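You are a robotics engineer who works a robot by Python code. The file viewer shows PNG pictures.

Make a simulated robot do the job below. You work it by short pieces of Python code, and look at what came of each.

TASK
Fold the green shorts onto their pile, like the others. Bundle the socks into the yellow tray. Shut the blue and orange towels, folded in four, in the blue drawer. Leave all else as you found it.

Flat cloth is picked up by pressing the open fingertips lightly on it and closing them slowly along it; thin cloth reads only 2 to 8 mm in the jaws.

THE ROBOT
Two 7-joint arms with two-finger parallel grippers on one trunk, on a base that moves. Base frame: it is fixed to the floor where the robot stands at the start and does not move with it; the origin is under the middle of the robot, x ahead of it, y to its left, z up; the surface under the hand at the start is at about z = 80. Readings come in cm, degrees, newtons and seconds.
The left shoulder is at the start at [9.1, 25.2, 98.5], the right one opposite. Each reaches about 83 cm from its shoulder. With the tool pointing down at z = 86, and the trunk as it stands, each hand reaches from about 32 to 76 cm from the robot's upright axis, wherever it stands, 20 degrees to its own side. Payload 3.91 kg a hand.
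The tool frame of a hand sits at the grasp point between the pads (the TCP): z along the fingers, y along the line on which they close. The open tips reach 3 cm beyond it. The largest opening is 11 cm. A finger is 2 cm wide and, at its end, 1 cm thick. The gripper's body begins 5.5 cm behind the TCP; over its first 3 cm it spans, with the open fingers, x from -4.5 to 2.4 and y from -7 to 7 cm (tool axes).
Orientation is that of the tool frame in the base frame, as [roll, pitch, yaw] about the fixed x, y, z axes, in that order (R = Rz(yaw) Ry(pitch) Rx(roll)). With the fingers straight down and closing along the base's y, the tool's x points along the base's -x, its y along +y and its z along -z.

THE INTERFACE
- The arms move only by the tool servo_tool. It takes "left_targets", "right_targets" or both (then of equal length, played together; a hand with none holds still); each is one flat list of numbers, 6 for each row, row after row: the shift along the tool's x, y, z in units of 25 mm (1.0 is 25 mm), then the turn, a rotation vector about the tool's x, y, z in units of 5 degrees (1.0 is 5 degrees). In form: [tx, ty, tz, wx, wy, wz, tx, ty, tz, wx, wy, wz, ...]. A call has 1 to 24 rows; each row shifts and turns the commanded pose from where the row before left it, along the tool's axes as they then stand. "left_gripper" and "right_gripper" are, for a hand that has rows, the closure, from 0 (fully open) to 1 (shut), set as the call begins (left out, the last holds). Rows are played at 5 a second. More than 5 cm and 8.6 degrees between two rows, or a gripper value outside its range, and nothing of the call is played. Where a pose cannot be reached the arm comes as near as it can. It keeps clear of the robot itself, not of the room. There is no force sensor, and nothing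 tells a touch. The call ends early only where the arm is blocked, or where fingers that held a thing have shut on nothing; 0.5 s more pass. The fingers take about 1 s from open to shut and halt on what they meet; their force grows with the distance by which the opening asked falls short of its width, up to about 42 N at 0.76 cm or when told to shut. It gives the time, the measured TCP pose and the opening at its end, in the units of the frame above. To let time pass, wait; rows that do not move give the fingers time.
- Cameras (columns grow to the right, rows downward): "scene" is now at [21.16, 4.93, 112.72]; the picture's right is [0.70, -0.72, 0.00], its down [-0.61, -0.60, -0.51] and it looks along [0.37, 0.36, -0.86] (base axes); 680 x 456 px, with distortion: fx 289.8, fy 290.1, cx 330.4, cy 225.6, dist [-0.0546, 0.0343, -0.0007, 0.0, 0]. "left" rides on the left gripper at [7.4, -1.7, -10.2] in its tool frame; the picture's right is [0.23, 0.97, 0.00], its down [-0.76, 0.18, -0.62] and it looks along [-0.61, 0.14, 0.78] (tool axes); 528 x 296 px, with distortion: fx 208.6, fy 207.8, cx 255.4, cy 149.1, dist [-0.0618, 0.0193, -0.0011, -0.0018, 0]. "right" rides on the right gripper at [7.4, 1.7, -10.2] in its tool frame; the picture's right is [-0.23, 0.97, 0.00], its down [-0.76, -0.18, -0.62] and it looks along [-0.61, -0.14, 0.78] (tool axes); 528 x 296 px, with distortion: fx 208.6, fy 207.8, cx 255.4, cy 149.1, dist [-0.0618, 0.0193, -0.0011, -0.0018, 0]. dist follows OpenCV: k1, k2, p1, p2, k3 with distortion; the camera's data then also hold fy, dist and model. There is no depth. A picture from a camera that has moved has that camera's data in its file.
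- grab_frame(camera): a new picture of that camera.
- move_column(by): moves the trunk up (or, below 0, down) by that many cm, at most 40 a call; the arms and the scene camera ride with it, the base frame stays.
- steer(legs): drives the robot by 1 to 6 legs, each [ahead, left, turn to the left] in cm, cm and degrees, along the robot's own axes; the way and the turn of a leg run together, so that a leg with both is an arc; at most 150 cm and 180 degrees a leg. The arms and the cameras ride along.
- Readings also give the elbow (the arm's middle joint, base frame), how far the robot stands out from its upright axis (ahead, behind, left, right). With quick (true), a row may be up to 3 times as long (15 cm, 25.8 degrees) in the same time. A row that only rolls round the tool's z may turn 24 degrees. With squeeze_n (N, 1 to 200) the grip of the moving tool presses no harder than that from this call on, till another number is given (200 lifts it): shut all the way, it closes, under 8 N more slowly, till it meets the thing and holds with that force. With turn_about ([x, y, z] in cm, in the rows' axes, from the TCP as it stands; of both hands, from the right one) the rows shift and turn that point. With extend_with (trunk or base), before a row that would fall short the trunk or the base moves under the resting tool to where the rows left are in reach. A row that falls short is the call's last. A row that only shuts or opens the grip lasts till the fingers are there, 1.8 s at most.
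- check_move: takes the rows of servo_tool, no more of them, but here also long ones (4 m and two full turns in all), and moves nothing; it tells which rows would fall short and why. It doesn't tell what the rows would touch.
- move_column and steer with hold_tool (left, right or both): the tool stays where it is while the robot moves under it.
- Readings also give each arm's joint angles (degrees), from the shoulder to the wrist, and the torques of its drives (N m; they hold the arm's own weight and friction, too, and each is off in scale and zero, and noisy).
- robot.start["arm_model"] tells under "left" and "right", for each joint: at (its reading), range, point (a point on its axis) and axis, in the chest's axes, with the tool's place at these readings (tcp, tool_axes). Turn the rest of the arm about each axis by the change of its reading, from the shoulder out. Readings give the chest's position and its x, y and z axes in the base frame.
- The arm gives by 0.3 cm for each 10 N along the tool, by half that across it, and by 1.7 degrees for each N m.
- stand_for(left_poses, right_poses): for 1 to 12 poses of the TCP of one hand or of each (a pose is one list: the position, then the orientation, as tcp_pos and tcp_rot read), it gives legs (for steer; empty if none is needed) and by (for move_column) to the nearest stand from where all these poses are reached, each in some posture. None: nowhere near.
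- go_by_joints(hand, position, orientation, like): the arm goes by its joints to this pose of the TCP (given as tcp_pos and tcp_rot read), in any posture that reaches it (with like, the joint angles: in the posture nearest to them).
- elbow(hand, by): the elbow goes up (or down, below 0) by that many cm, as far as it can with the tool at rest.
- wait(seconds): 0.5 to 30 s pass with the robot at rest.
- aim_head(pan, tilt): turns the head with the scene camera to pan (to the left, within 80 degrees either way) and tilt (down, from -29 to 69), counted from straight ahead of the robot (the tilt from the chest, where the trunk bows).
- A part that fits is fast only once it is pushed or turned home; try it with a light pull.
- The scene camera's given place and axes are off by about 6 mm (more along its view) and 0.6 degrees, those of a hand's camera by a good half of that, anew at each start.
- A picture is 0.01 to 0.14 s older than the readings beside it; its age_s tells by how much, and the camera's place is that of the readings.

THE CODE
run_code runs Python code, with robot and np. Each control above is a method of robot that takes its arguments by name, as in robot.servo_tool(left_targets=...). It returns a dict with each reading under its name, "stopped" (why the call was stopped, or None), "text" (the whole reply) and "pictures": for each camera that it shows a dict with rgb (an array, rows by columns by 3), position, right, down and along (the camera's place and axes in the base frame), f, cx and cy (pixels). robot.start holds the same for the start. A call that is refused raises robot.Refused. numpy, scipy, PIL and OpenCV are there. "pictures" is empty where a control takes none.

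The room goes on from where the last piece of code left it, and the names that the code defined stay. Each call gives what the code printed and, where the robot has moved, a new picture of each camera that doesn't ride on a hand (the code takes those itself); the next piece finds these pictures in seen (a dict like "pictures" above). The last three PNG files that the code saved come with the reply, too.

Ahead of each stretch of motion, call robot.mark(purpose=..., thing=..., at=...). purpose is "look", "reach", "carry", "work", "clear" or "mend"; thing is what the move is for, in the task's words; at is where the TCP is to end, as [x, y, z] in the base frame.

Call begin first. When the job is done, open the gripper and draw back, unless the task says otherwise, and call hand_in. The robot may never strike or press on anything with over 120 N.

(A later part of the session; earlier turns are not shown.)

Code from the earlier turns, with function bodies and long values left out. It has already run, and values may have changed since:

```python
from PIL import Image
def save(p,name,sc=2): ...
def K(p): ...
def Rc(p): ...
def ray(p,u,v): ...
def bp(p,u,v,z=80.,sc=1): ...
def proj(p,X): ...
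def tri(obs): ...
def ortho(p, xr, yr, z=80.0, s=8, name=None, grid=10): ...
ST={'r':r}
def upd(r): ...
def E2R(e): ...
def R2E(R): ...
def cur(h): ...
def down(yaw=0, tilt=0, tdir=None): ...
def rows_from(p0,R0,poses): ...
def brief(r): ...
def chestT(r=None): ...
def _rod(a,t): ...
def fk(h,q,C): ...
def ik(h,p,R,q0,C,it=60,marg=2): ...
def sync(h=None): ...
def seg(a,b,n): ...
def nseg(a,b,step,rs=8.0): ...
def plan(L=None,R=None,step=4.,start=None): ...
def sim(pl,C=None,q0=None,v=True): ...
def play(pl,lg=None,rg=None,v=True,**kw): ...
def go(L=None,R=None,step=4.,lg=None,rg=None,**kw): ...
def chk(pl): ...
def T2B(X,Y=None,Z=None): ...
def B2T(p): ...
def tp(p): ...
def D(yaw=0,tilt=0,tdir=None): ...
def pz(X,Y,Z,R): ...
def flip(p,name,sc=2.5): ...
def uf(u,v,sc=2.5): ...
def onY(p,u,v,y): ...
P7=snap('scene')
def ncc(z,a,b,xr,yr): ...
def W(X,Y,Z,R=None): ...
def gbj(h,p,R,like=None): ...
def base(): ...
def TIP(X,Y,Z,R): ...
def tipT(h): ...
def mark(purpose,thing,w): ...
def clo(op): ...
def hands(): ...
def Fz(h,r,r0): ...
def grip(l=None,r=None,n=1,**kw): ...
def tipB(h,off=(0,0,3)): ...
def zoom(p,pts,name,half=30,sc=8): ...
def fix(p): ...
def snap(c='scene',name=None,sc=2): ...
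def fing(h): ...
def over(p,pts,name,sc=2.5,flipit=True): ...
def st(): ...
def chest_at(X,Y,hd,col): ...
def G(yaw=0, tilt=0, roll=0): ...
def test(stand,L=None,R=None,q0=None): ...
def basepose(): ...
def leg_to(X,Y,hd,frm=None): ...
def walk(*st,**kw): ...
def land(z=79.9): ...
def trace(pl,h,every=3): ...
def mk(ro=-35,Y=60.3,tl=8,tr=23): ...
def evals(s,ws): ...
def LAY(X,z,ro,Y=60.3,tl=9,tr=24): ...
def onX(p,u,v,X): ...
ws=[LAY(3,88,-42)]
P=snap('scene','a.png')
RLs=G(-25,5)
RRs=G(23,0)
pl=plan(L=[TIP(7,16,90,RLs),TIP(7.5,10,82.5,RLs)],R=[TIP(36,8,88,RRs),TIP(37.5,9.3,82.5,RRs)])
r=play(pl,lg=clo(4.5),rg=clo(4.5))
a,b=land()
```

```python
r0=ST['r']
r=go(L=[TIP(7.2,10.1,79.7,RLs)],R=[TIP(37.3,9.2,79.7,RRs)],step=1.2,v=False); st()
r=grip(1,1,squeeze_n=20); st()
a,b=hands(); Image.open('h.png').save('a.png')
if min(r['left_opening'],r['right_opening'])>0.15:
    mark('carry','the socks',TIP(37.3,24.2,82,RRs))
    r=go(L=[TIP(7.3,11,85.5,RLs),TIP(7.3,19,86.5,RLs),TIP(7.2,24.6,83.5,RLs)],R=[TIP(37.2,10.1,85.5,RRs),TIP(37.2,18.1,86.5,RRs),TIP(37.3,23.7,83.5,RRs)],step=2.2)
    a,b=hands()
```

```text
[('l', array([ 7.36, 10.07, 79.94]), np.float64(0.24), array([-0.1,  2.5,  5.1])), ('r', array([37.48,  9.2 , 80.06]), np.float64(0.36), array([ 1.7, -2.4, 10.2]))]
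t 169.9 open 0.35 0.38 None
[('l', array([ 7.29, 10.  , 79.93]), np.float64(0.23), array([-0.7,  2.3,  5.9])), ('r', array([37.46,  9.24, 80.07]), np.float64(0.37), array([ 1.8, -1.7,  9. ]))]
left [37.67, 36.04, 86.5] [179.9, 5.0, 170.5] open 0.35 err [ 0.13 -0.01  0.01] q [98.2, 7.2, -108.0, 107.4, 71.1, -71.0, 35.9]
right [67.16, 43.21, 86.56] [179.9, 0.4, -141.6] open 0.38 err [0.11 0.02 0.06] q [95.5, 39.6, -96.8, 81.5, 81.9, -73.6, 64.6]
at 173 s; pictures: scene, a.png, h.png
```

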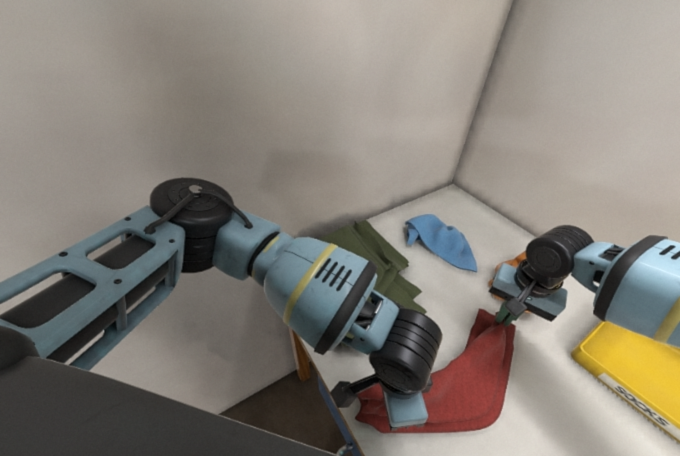

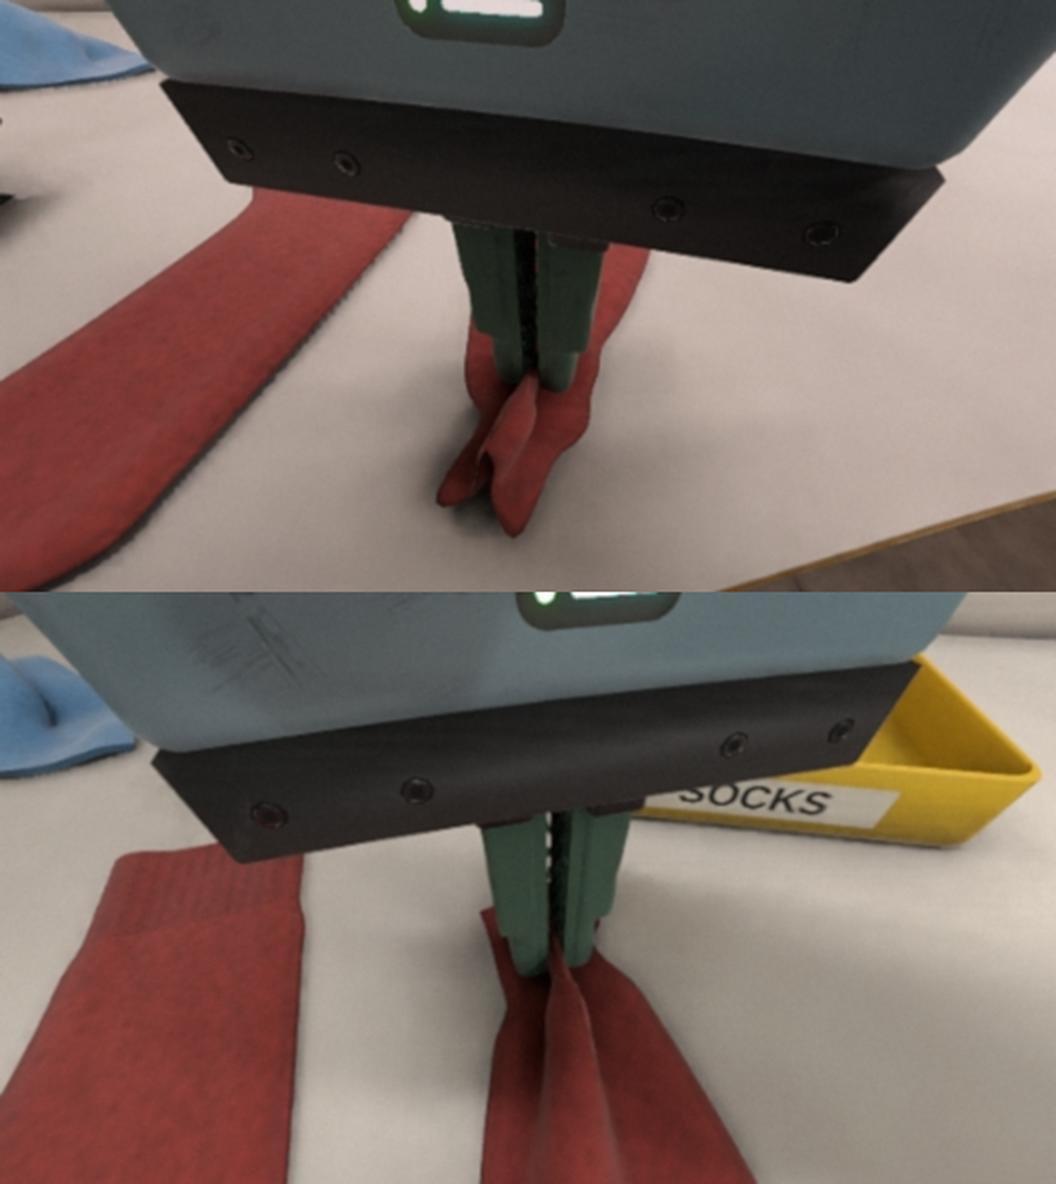

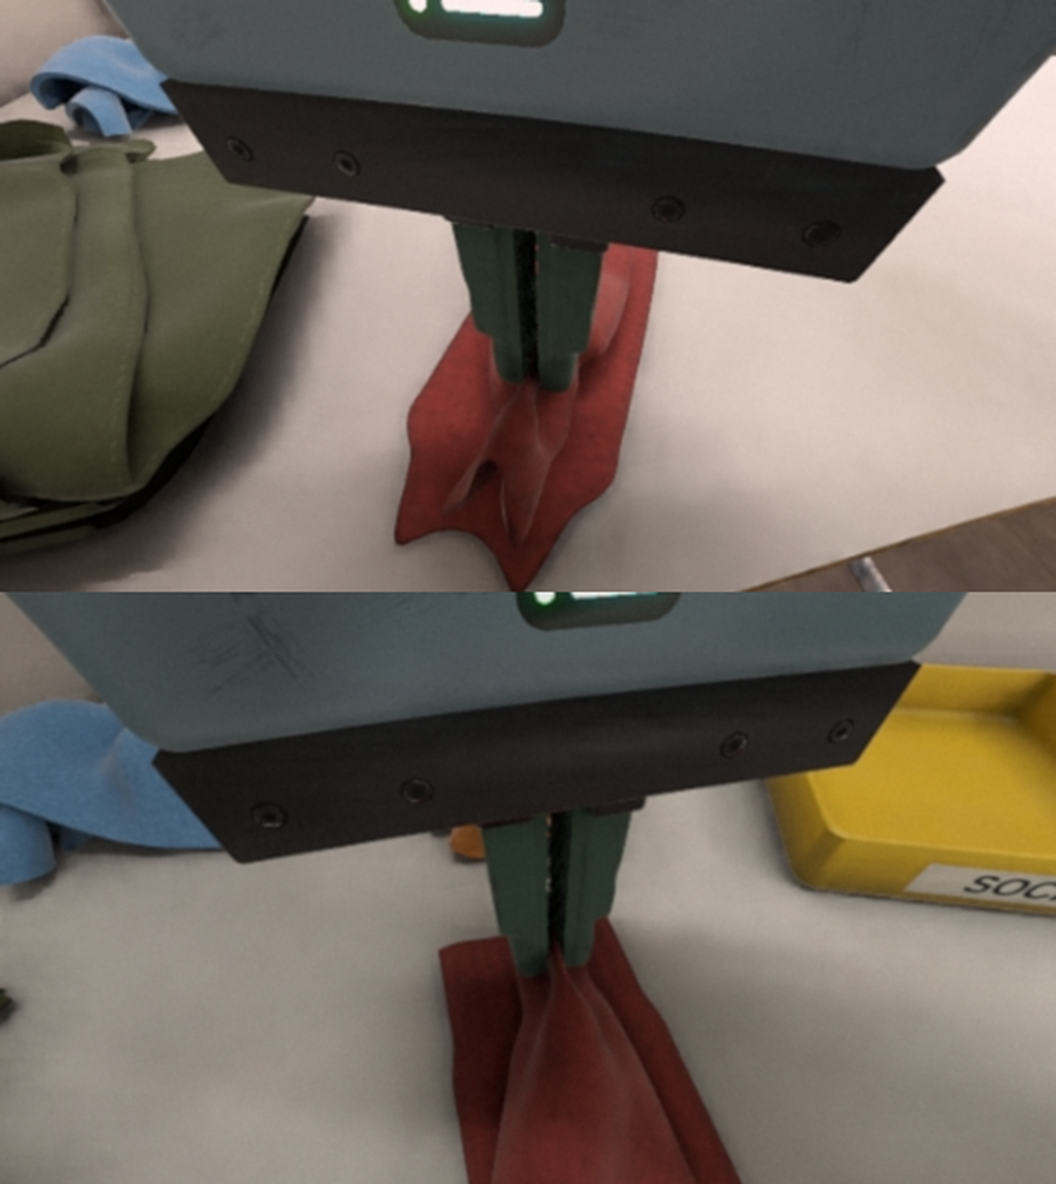

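```python
r=go(L=[TIP(7.1,24.6,80.35,RLs)],R=[TIP(37.4,23.7,80.4,RRs)],step=1.6,v=False)
mark('clear','the socks',TIP(30,10,92,RRs))
r=grip(clo(4),clo(4))
r=go(L=[TIP(7.1,24.6,84,RLs),TIP(0,42,95,G(20,5))],R=[TIP(37.4,23.7,84,RRs),TIP(24,14,93,G(90,5))],rg=None)
r=upd(robot.aim_head(pan=-15,tilt=45))
b=snap('right'); flip(b,'h.png'); P=snap('scene','a.png'); ortho(tp(P),(-5,75),(-15,45),z=80.3,s=12,name='b.png',grid=5);
```

```text
t 173.9 open 3.97 3.97 None
left [26.03, 50.67, 97.97] [180.0, 5.0, -144.5] open 3.97 err [ 0.03 -0.03 -0.02] q [110.0, 38.7, -99.3, 122.1, 82.4, -79.8, 60.3]
right [57.0, 30.06, 96.03] [-179.7, 5.1, -74.2] open 3.97 err [0.11 0.03 0.04] q [104.3, 60.3, -97.2, 129.1, 79.4, -78.4, 23.4]
at 178 s; pictures: scene, h.png, a.png, b.png
```

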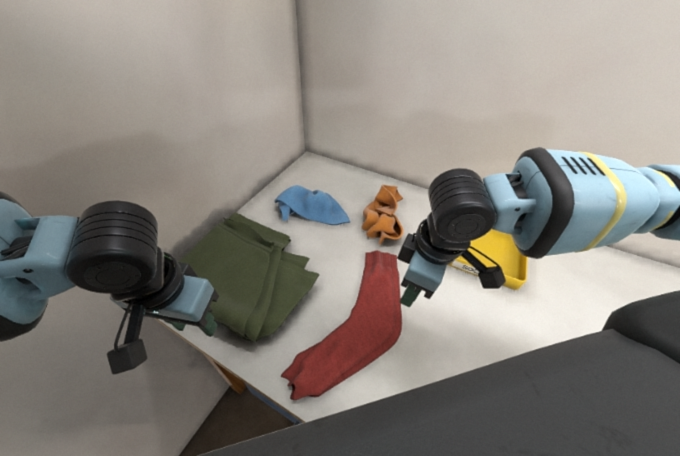

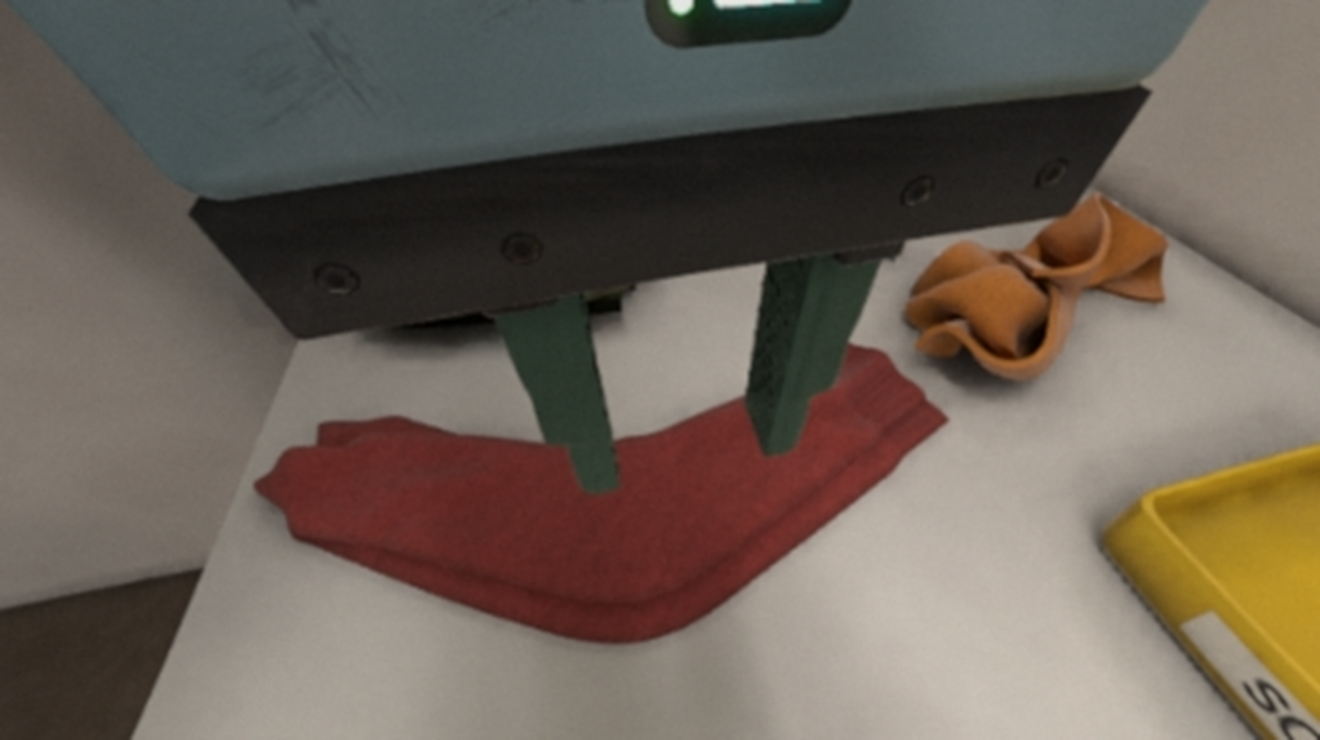

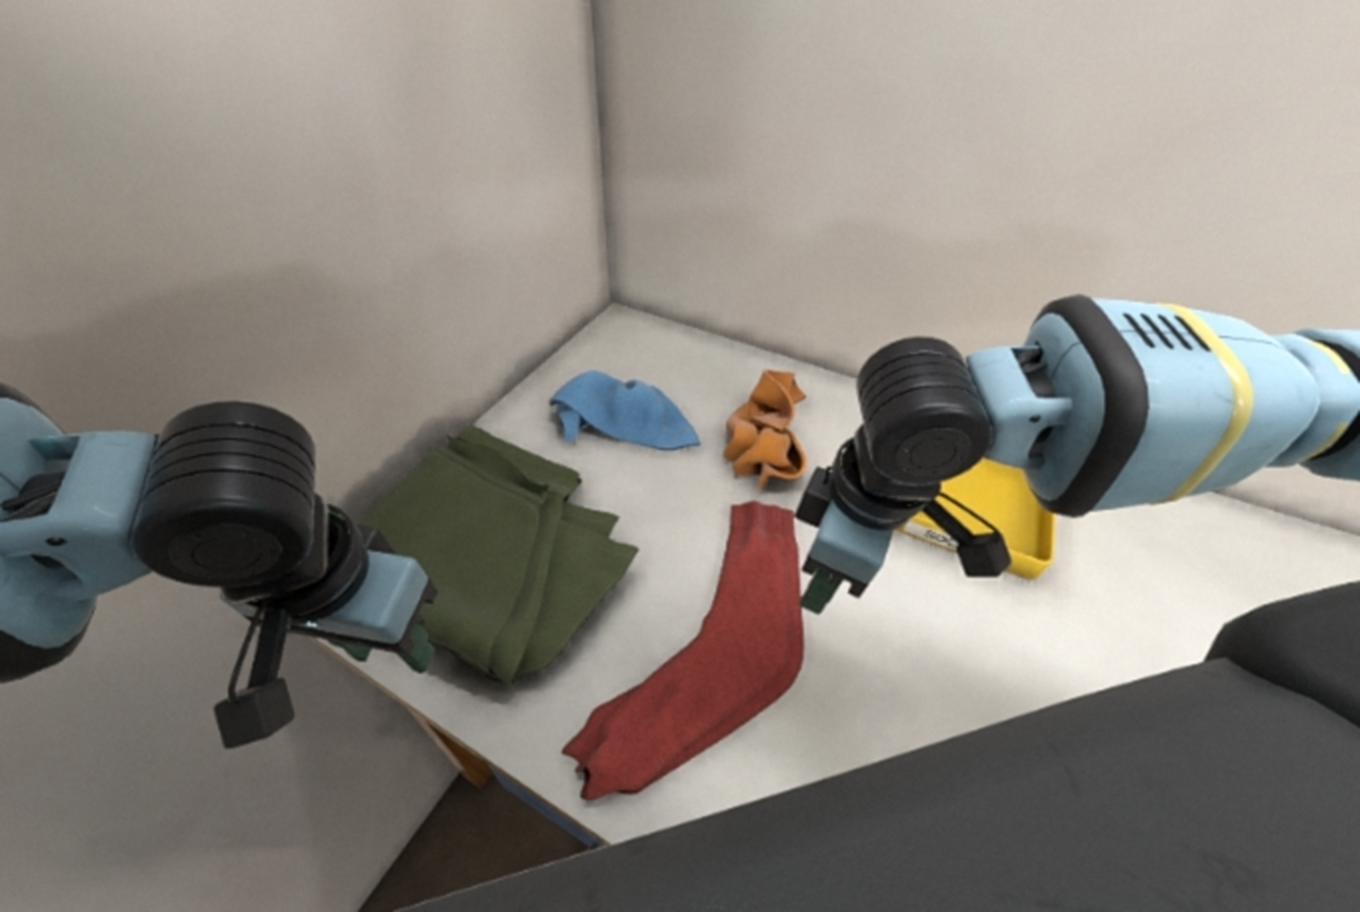

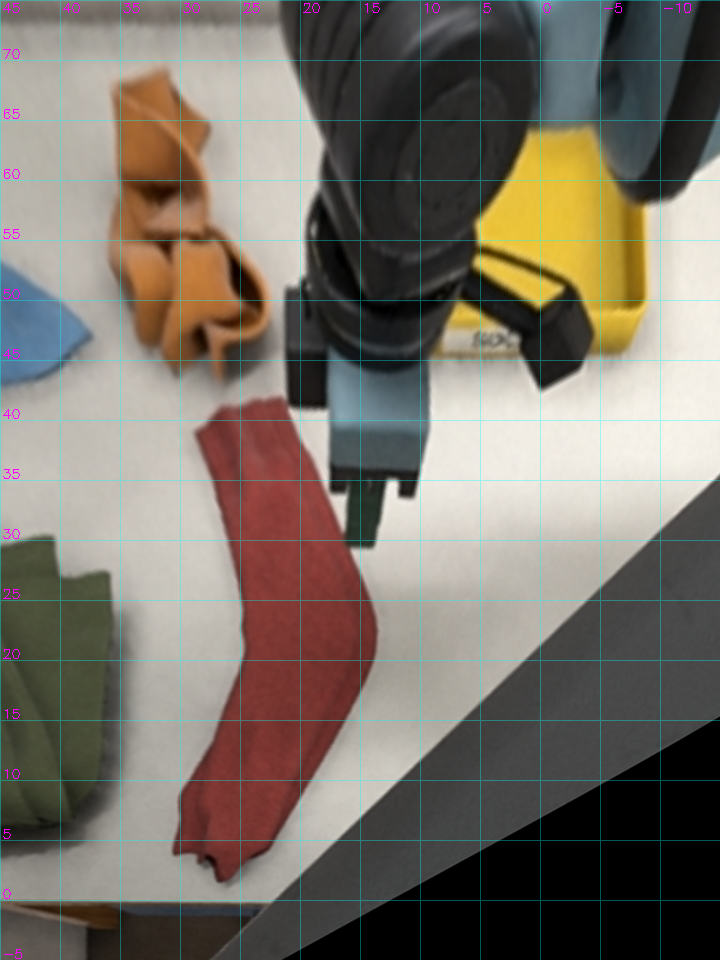

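```python
RH=G(90,22)
mark('reach','the socks',TIP(22,20.6,80,RH))
pl=plan(R=[TIP(22,20.4,84,RH),TIP(22,20.6,81.8,RH)],step=[4,2]); sim(pl); chk(pl)
r=play(pl,rg=clo(8)); a,b=land(80.1)
```

```text
right 5 rows worst 0.0 0.0 q [  87.   54. -102.  122.   51.  -54.   32.] elb [ 73.   5. 112.]
every row is in reach
right [53.55, 35.07, 84.52] [180.0, 22.0, -74.3] open 7.99 err [ 0.12  0.04 -0.06] q [87.1, 54.2, -101.7, 121.4, 51.4, -53.5, 31.8]
at 179 s; pictures: scene, h.png
```

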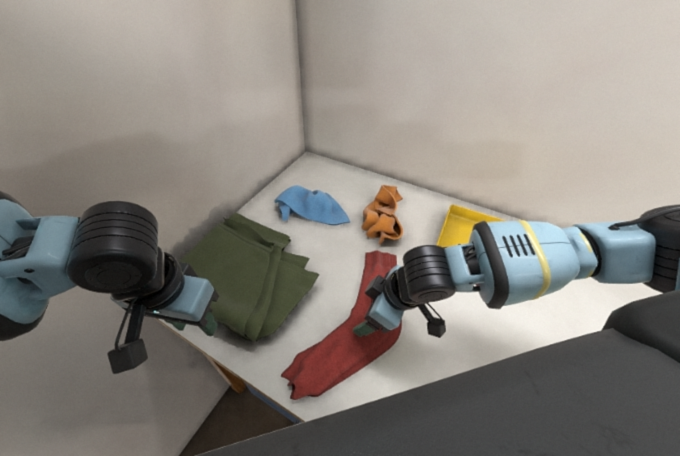

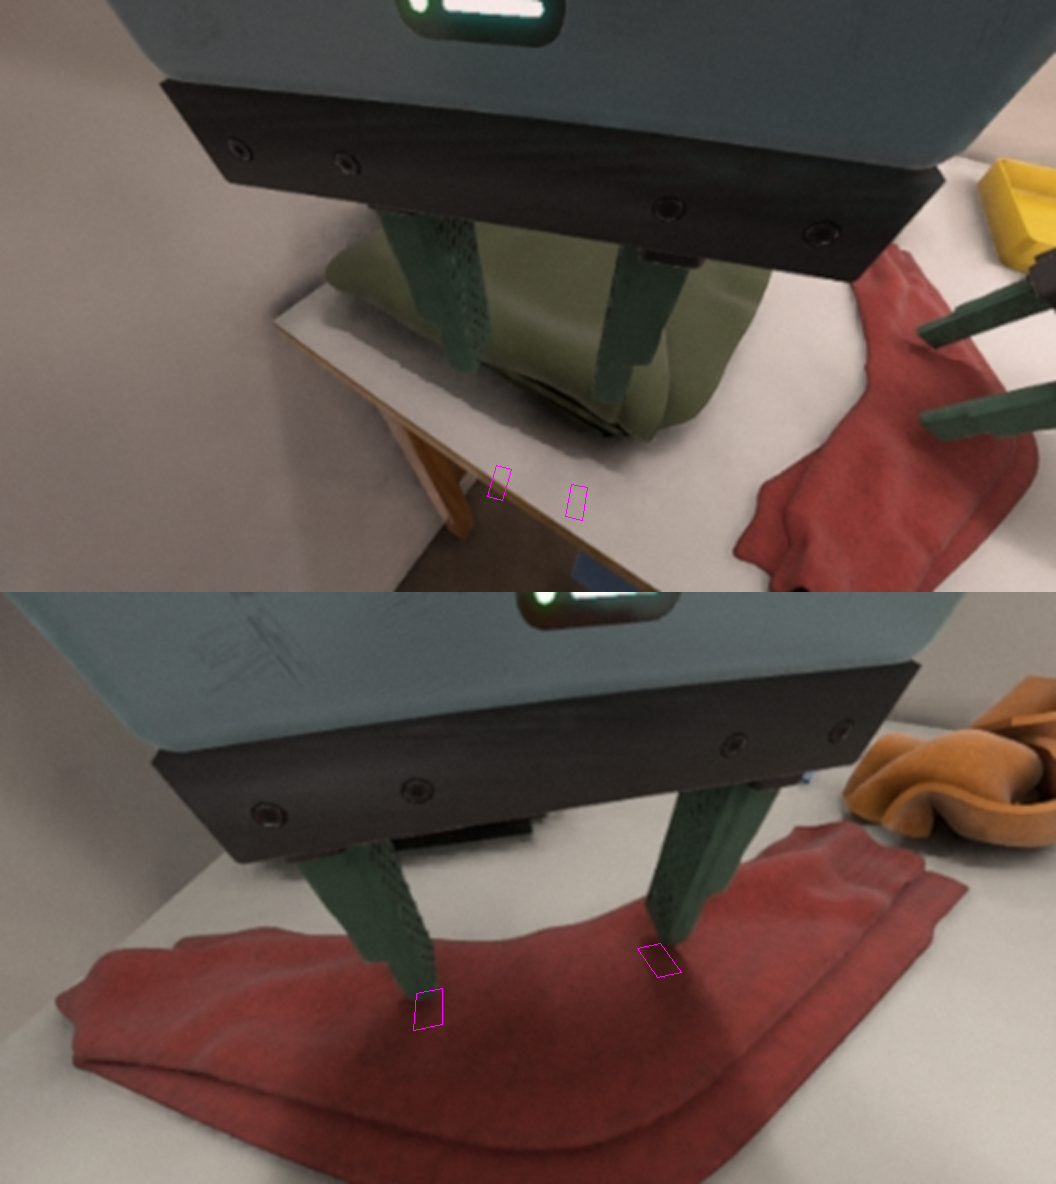

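```python
r0=ST['r']
r=go(R=[TIP(21.9,20,80.15,RH)],step=1,v=False); st()
r=grip(r=1,squeeze_n=25); st()
a,b=hands(); Image.open('h.png').save('a.png')
mark('carry','the socks',TIP(52,3,84,RH))
r=go(R=[TIP(21.9,20,83,RH),TIP(21.9,20.5,90,G(90,18))],step=[1.5,2.5])
a,b=hands()
```

```text
[('l', array([-0.03, 41.97, 94.95]), np.float64(-0.05), array([-1.9,  0.1,  1.7])), ('r', array([22.04, 20.2 , 80.52]), np.float64(0.36), array([-1.5,  6.3,  5.5]))]
t 183.0 open 3.97 0.7 None
[('l', array([ 0.  , 41.95, 94.98]), np.float64(-0.02), array([-1. ,  0.1,  0.3])), ('r', array([22.03, 20.06, 80.5 ]), np.float64(0.35), array([-1.4,  1.2,  9.3]))]
right [53.35, 35.09, 92.85] [-179.6, 17.9, -74.4] open 0.68 err [ 0.04 -0.01 -0.  ] q [98.4, 55.0, -98.7, 127.6, 65.6, -65.0, 31.2]
at 184 s; pictures: scene, a.png, h.png
```

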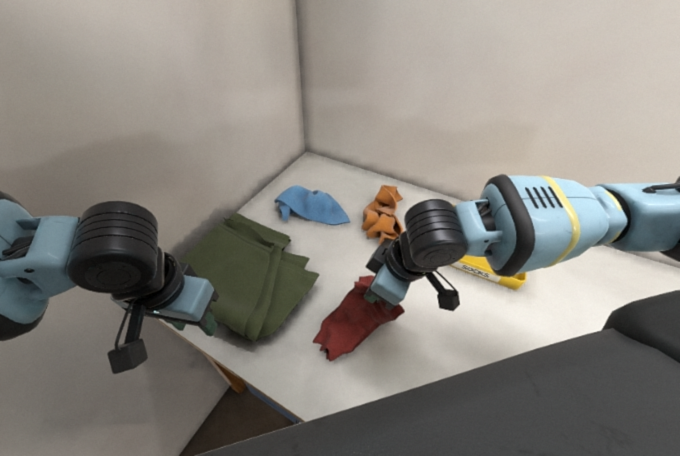

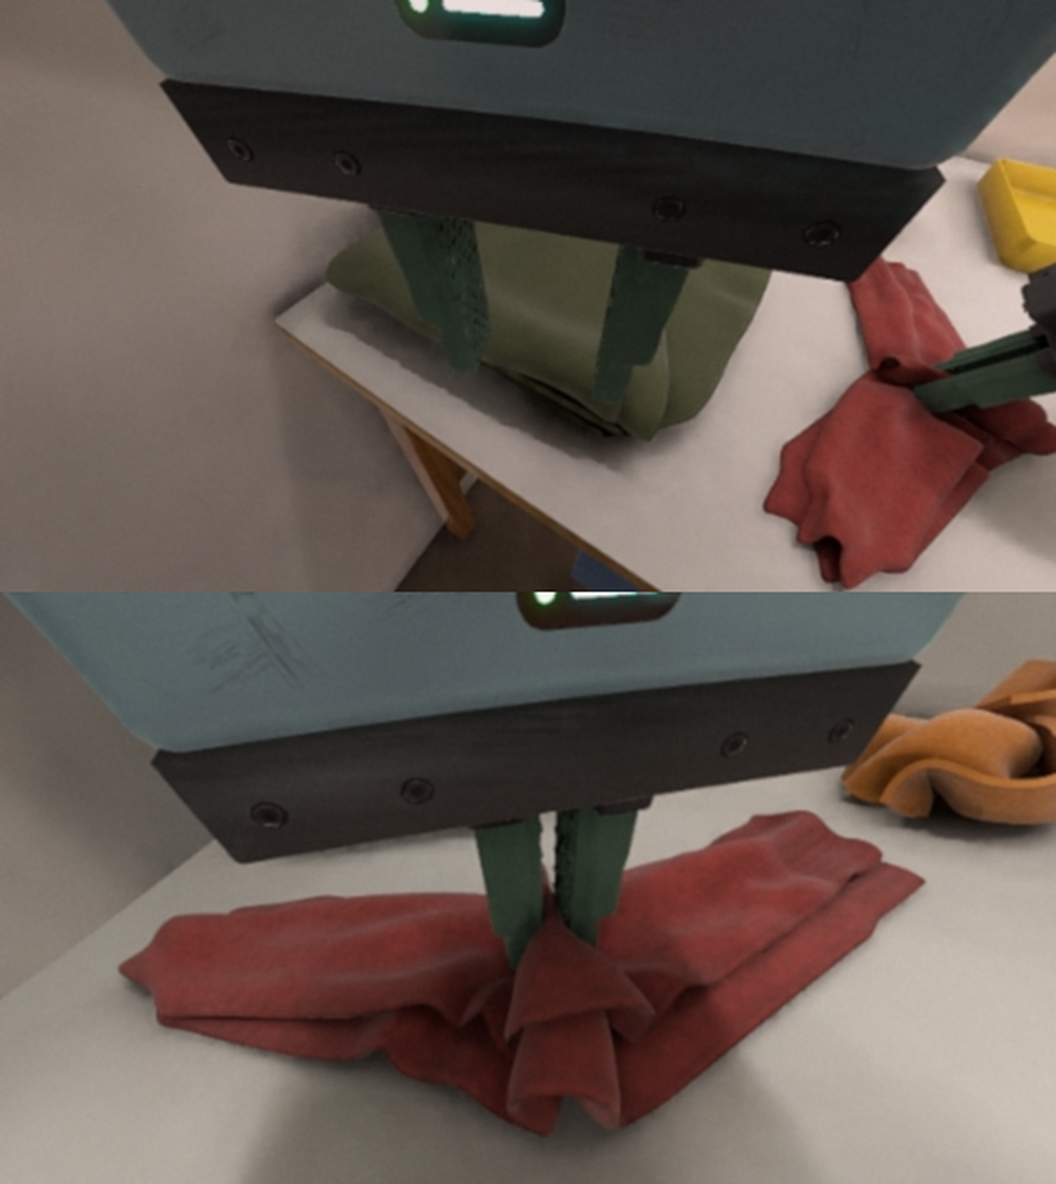

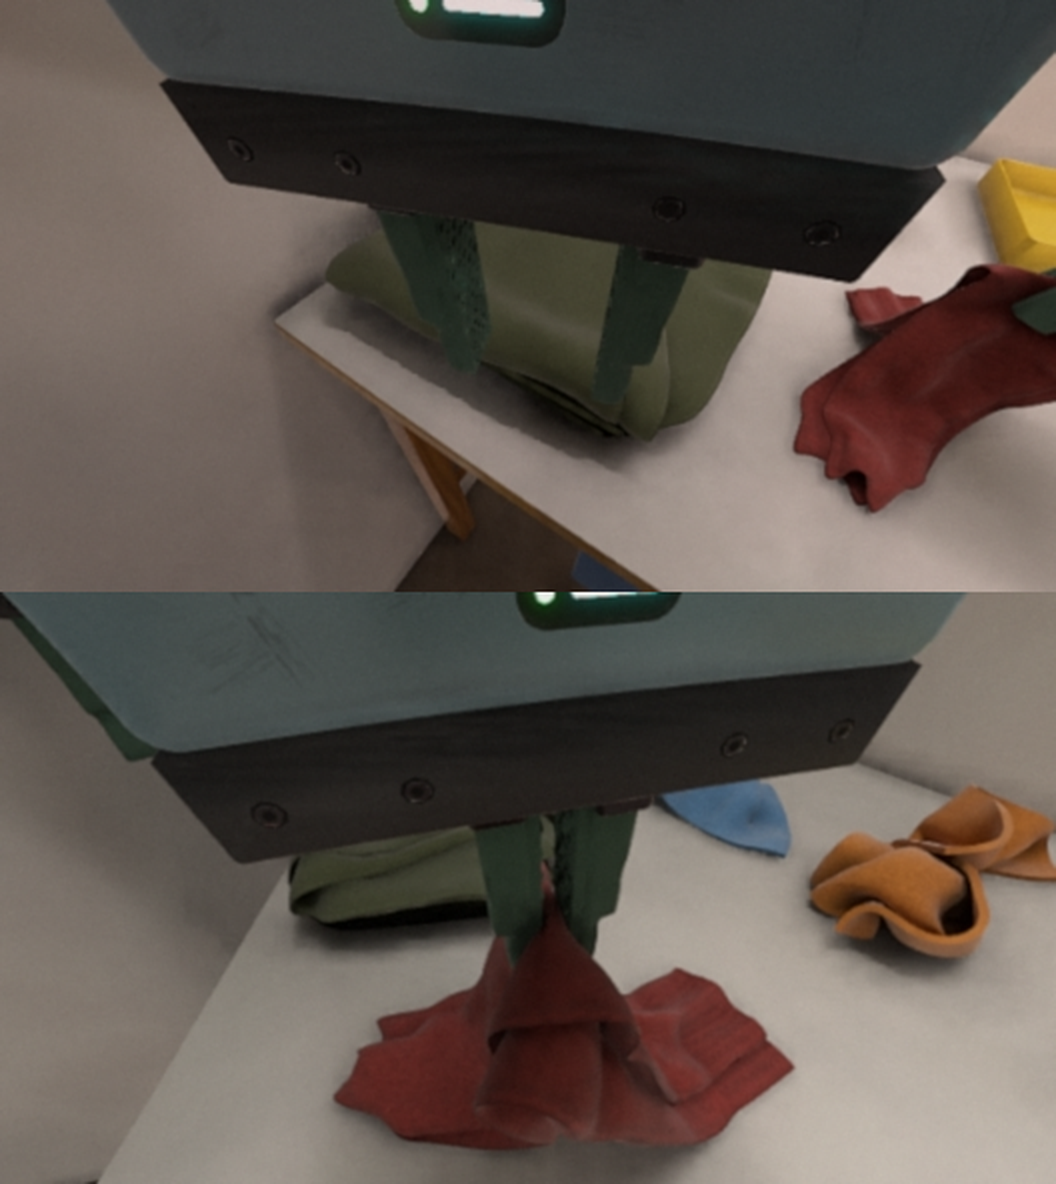

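```python
pl=plan(R=[TIP(23,20,101,G(90,8)),TIP(34,13,105,G(90,3,-5)),TIP(51,2.7,104,G(90,0,-10))],step=[3,3.5,3.5]); sim(pl); chk(pl)
st_={'right':pl['right'][-1]}
p2=plan(R=[TIP(52,2.7,98,G(90,0,-10)),TIP(61.5,2.7,90,G(90,0,-15)),TIP(53,2.7,85,G(90,0,-35))],start=st_); al={'right':pl['right']+p2['right']}; trace(al,'right'); chk(al)
r=play(pl)
a,b=hands(); P=snap('scene','a.png')
```

```text
right 14 rows worst 0.0 0.0 q [117.  72. -94.  92.  84. -91. -26.] elb [ 74.  -4. 123.]
every row is in reach
0 0.0 [102.  54. -97. 127.  72. -69.  30.] elb [ 34. -14. 118.] wr [ 22.  14. 114.]
3 0.0 [113.  51. -92. 124.  90. -83.  26.] elb [ 34. -12. 123.] wr [ 23.  17. 123.]
6 0.0 [117.  61. -92. 119.  92. -90.  12.] elb [ 33. -17. 124.] wr [ 30.  13. 126.]
9 0.0 [118.  68. -92. 110.  89. -93.  -4.] elb [ 32. -21. 123.] wr [ 37.   9. 127.]
12 0.0 [118.  72. -93.  98.  85. -91. -21.] elb [ 31. -23. 123.] wr [ 45.   4. 126.]
15 0.0 [112.  71. -97.  90.  82. -82. -26.] elb [ 31. -23. 121.] wr [ 48.   3. 120.]
18 0.0 [105.  64. -99.  72.  81. -70. -35.] elb [ 33. -19. 119.] wr [ 54.   3. 113.]
21 0.0 [ 100.   69. -105.   91.   56.  -59.   -9.] elb [ 32. -22. 118.] wr [ 45.   3. 106.]
22 0.0 [  97.   70. -107.  101.   41.  -61.    6.] elb [ 31. -23. 117.] wr [ 40.   3. 103.]
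every row is in reach
right [85.47, 26.57, 107.1] [-170.0, 0.0, -74.4] open 0.68 err [0.11 0.1  0.15] q [116.6, 71.8, -92.5, 92.0, 83.9, -91.0, -26.4]
at 189 s; pictures: scene, h.png, a.png
```

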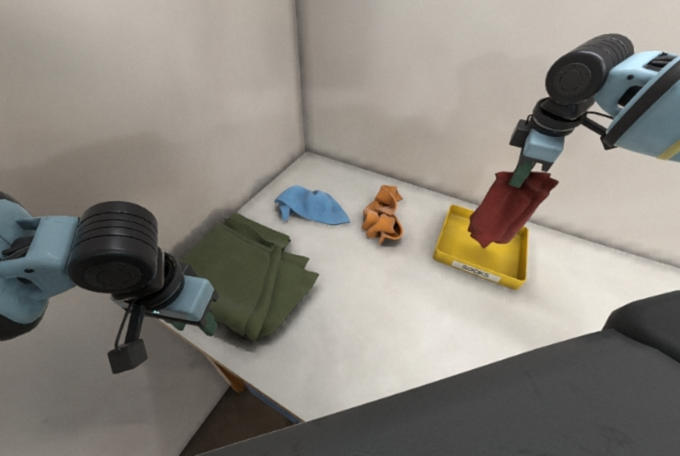

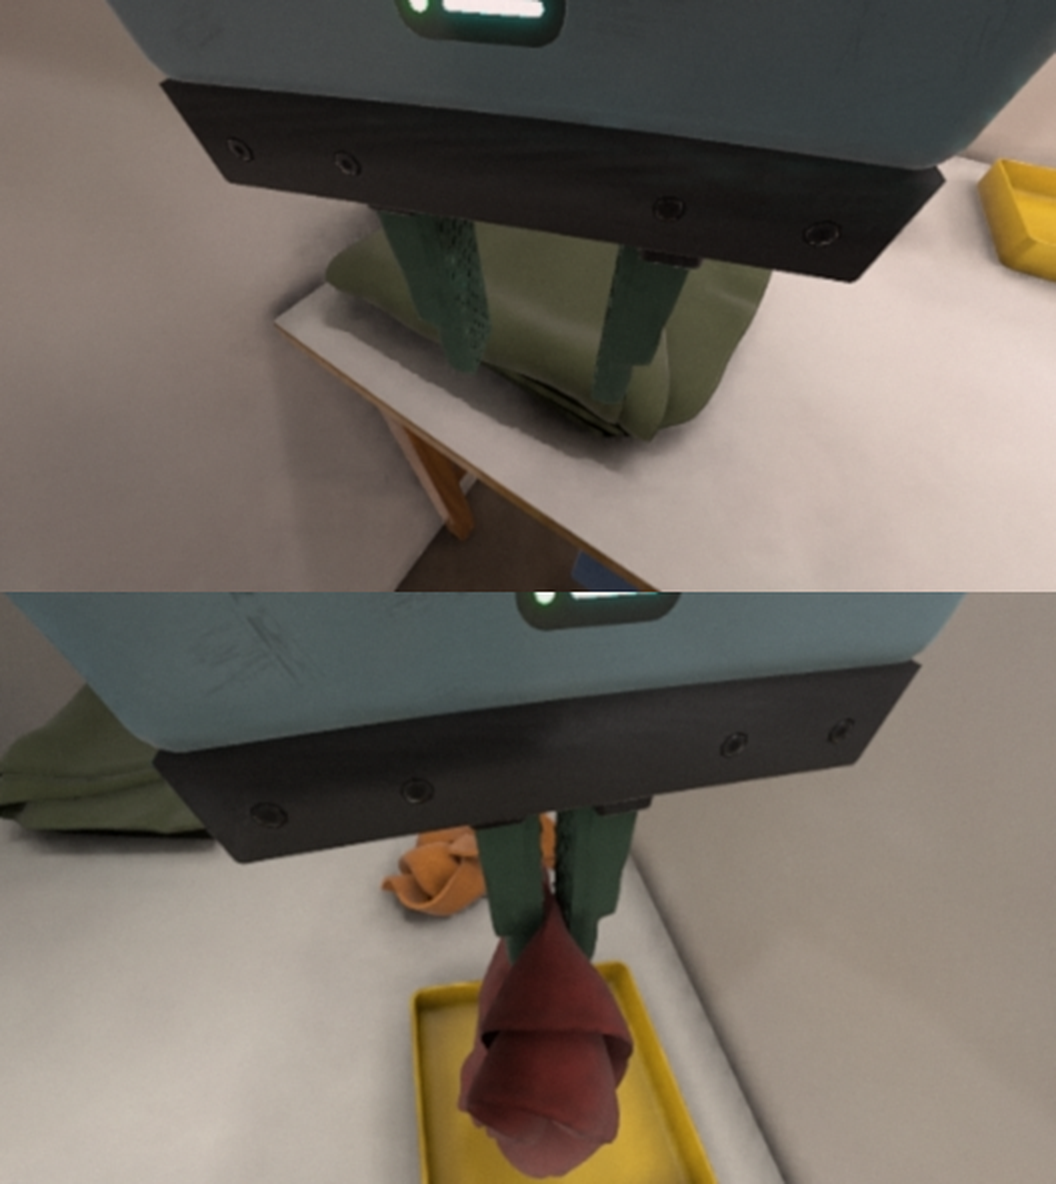

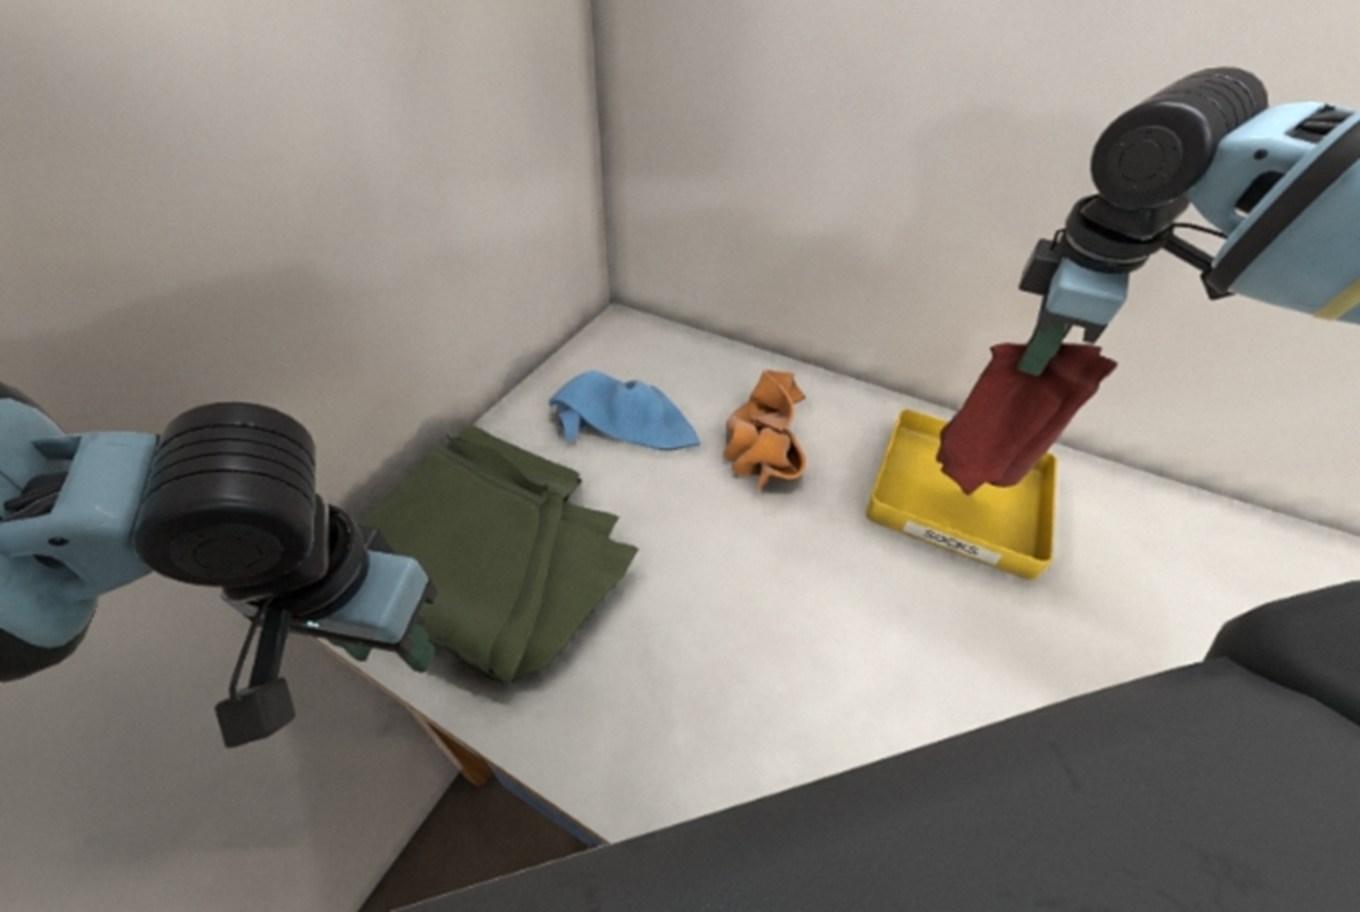

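```python
print(onX(P,968/2,492/2,50),onX(P,1005/2,485/2,52))
r=go(R=[TIP(50.5,2.9,97.8,G(90,0,-8)),TIP(54.5,2.9,94.5,G(90,0,0)),TIP(60.5,2.9,89.5,G(90,0,0))],step=[2.5,1.8,1.8])
a,b=hands(); P=snap('scene','a.png')
```

```text
[50.    2.87 86.07] [52.   -0.66 87.28]
right [94.99, 29.53, 92.6] [-179.8, 0.1, -74.5] open 0.68 err [0.03 0.19 0.1 ] q [99.5, 50.1, -93.9, 40.4, 94.4, -78.8, -56.1]
at 194 s; pictures: scene, h.png, a.png
```

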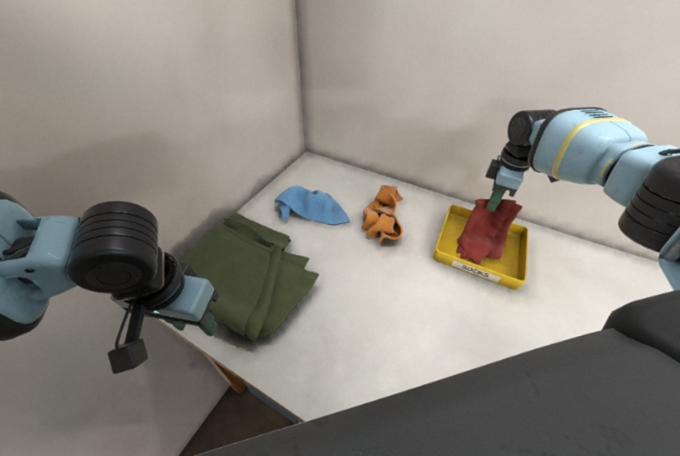

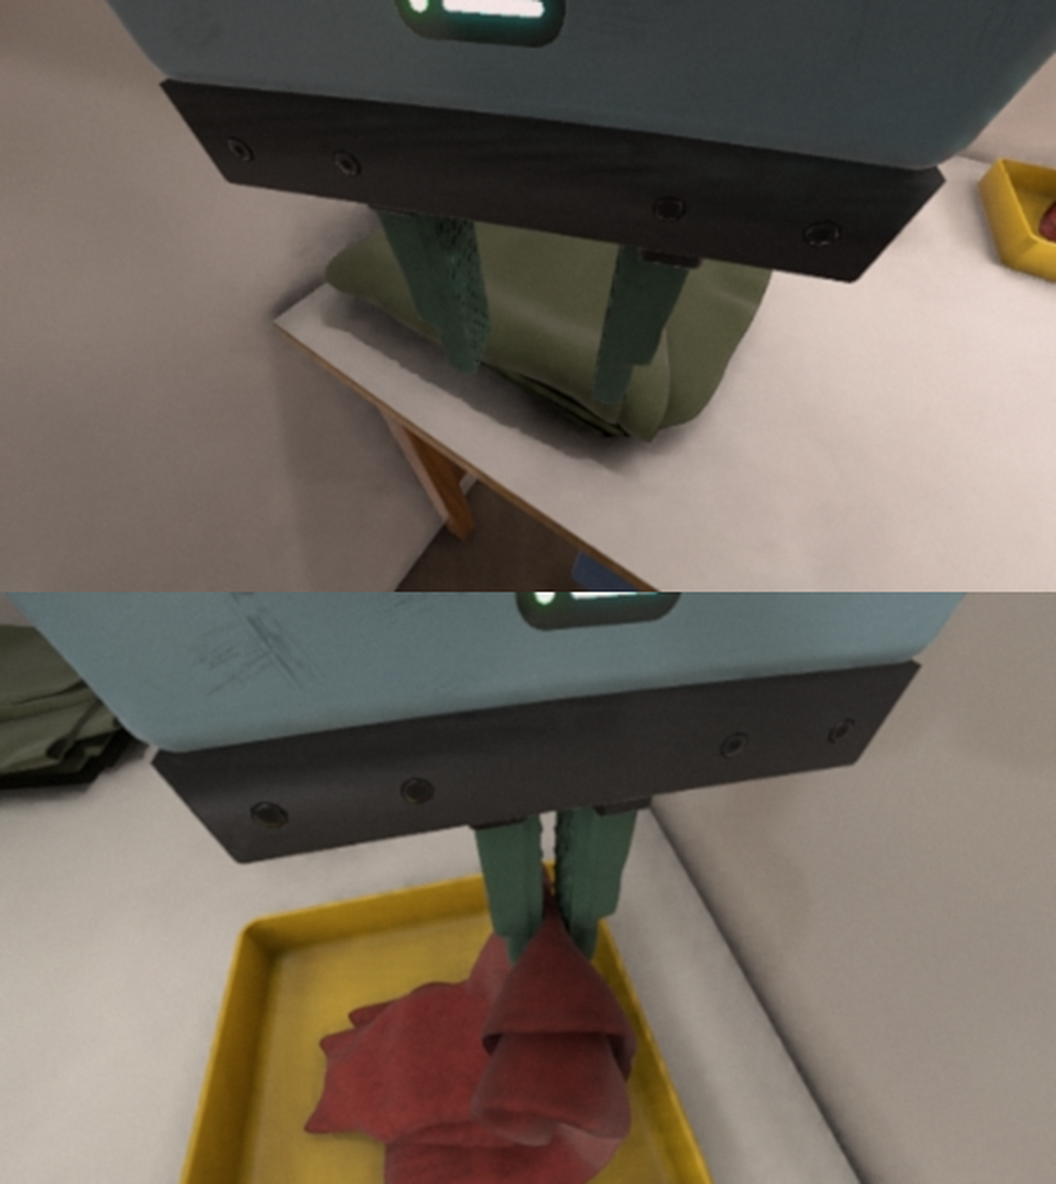

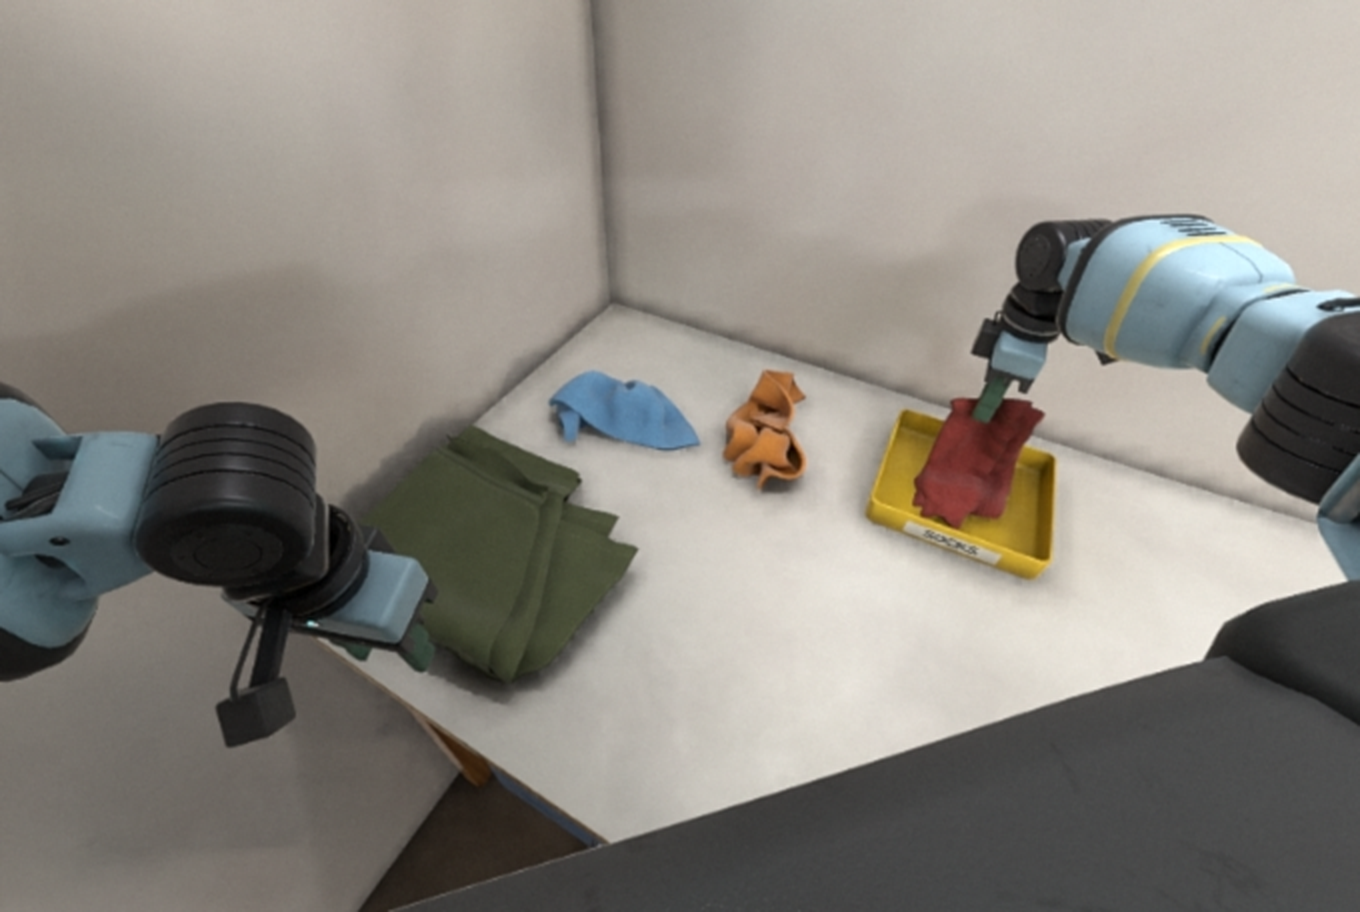

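```python
mark('work','the socks',TIP(53.5,2.9,83.3,RH))
pl=plan(R=[TIP(59.5,2.9,87.3,G(90,0,-12)),TIP(56.5,2.9,85.5,G(90,0,-28)),TIP(53.8,2.9,83.3,G(90,0,-42))],step=1.6); sim(pl); chk(pl)
r=play(pl)
a,b=hands(); P=snap('scene','a.png')
```

```text
right 8 rows worst 0.01 0.0 q [  91.   68. -106.   99.   28.  -61.   15.] elb [ 74.  -3. 116.]
every row is in reach
right [86.76, 27.15, 85.66] [-137.8, -0.1, -74.3] open 0.68 err [0.19 0.13 0.13] q [91.7, 68.3, -106.6, 99.3, 28.5, -61.2, 14.2]
at 196 s; pictures: scene, h.png, a.png
```

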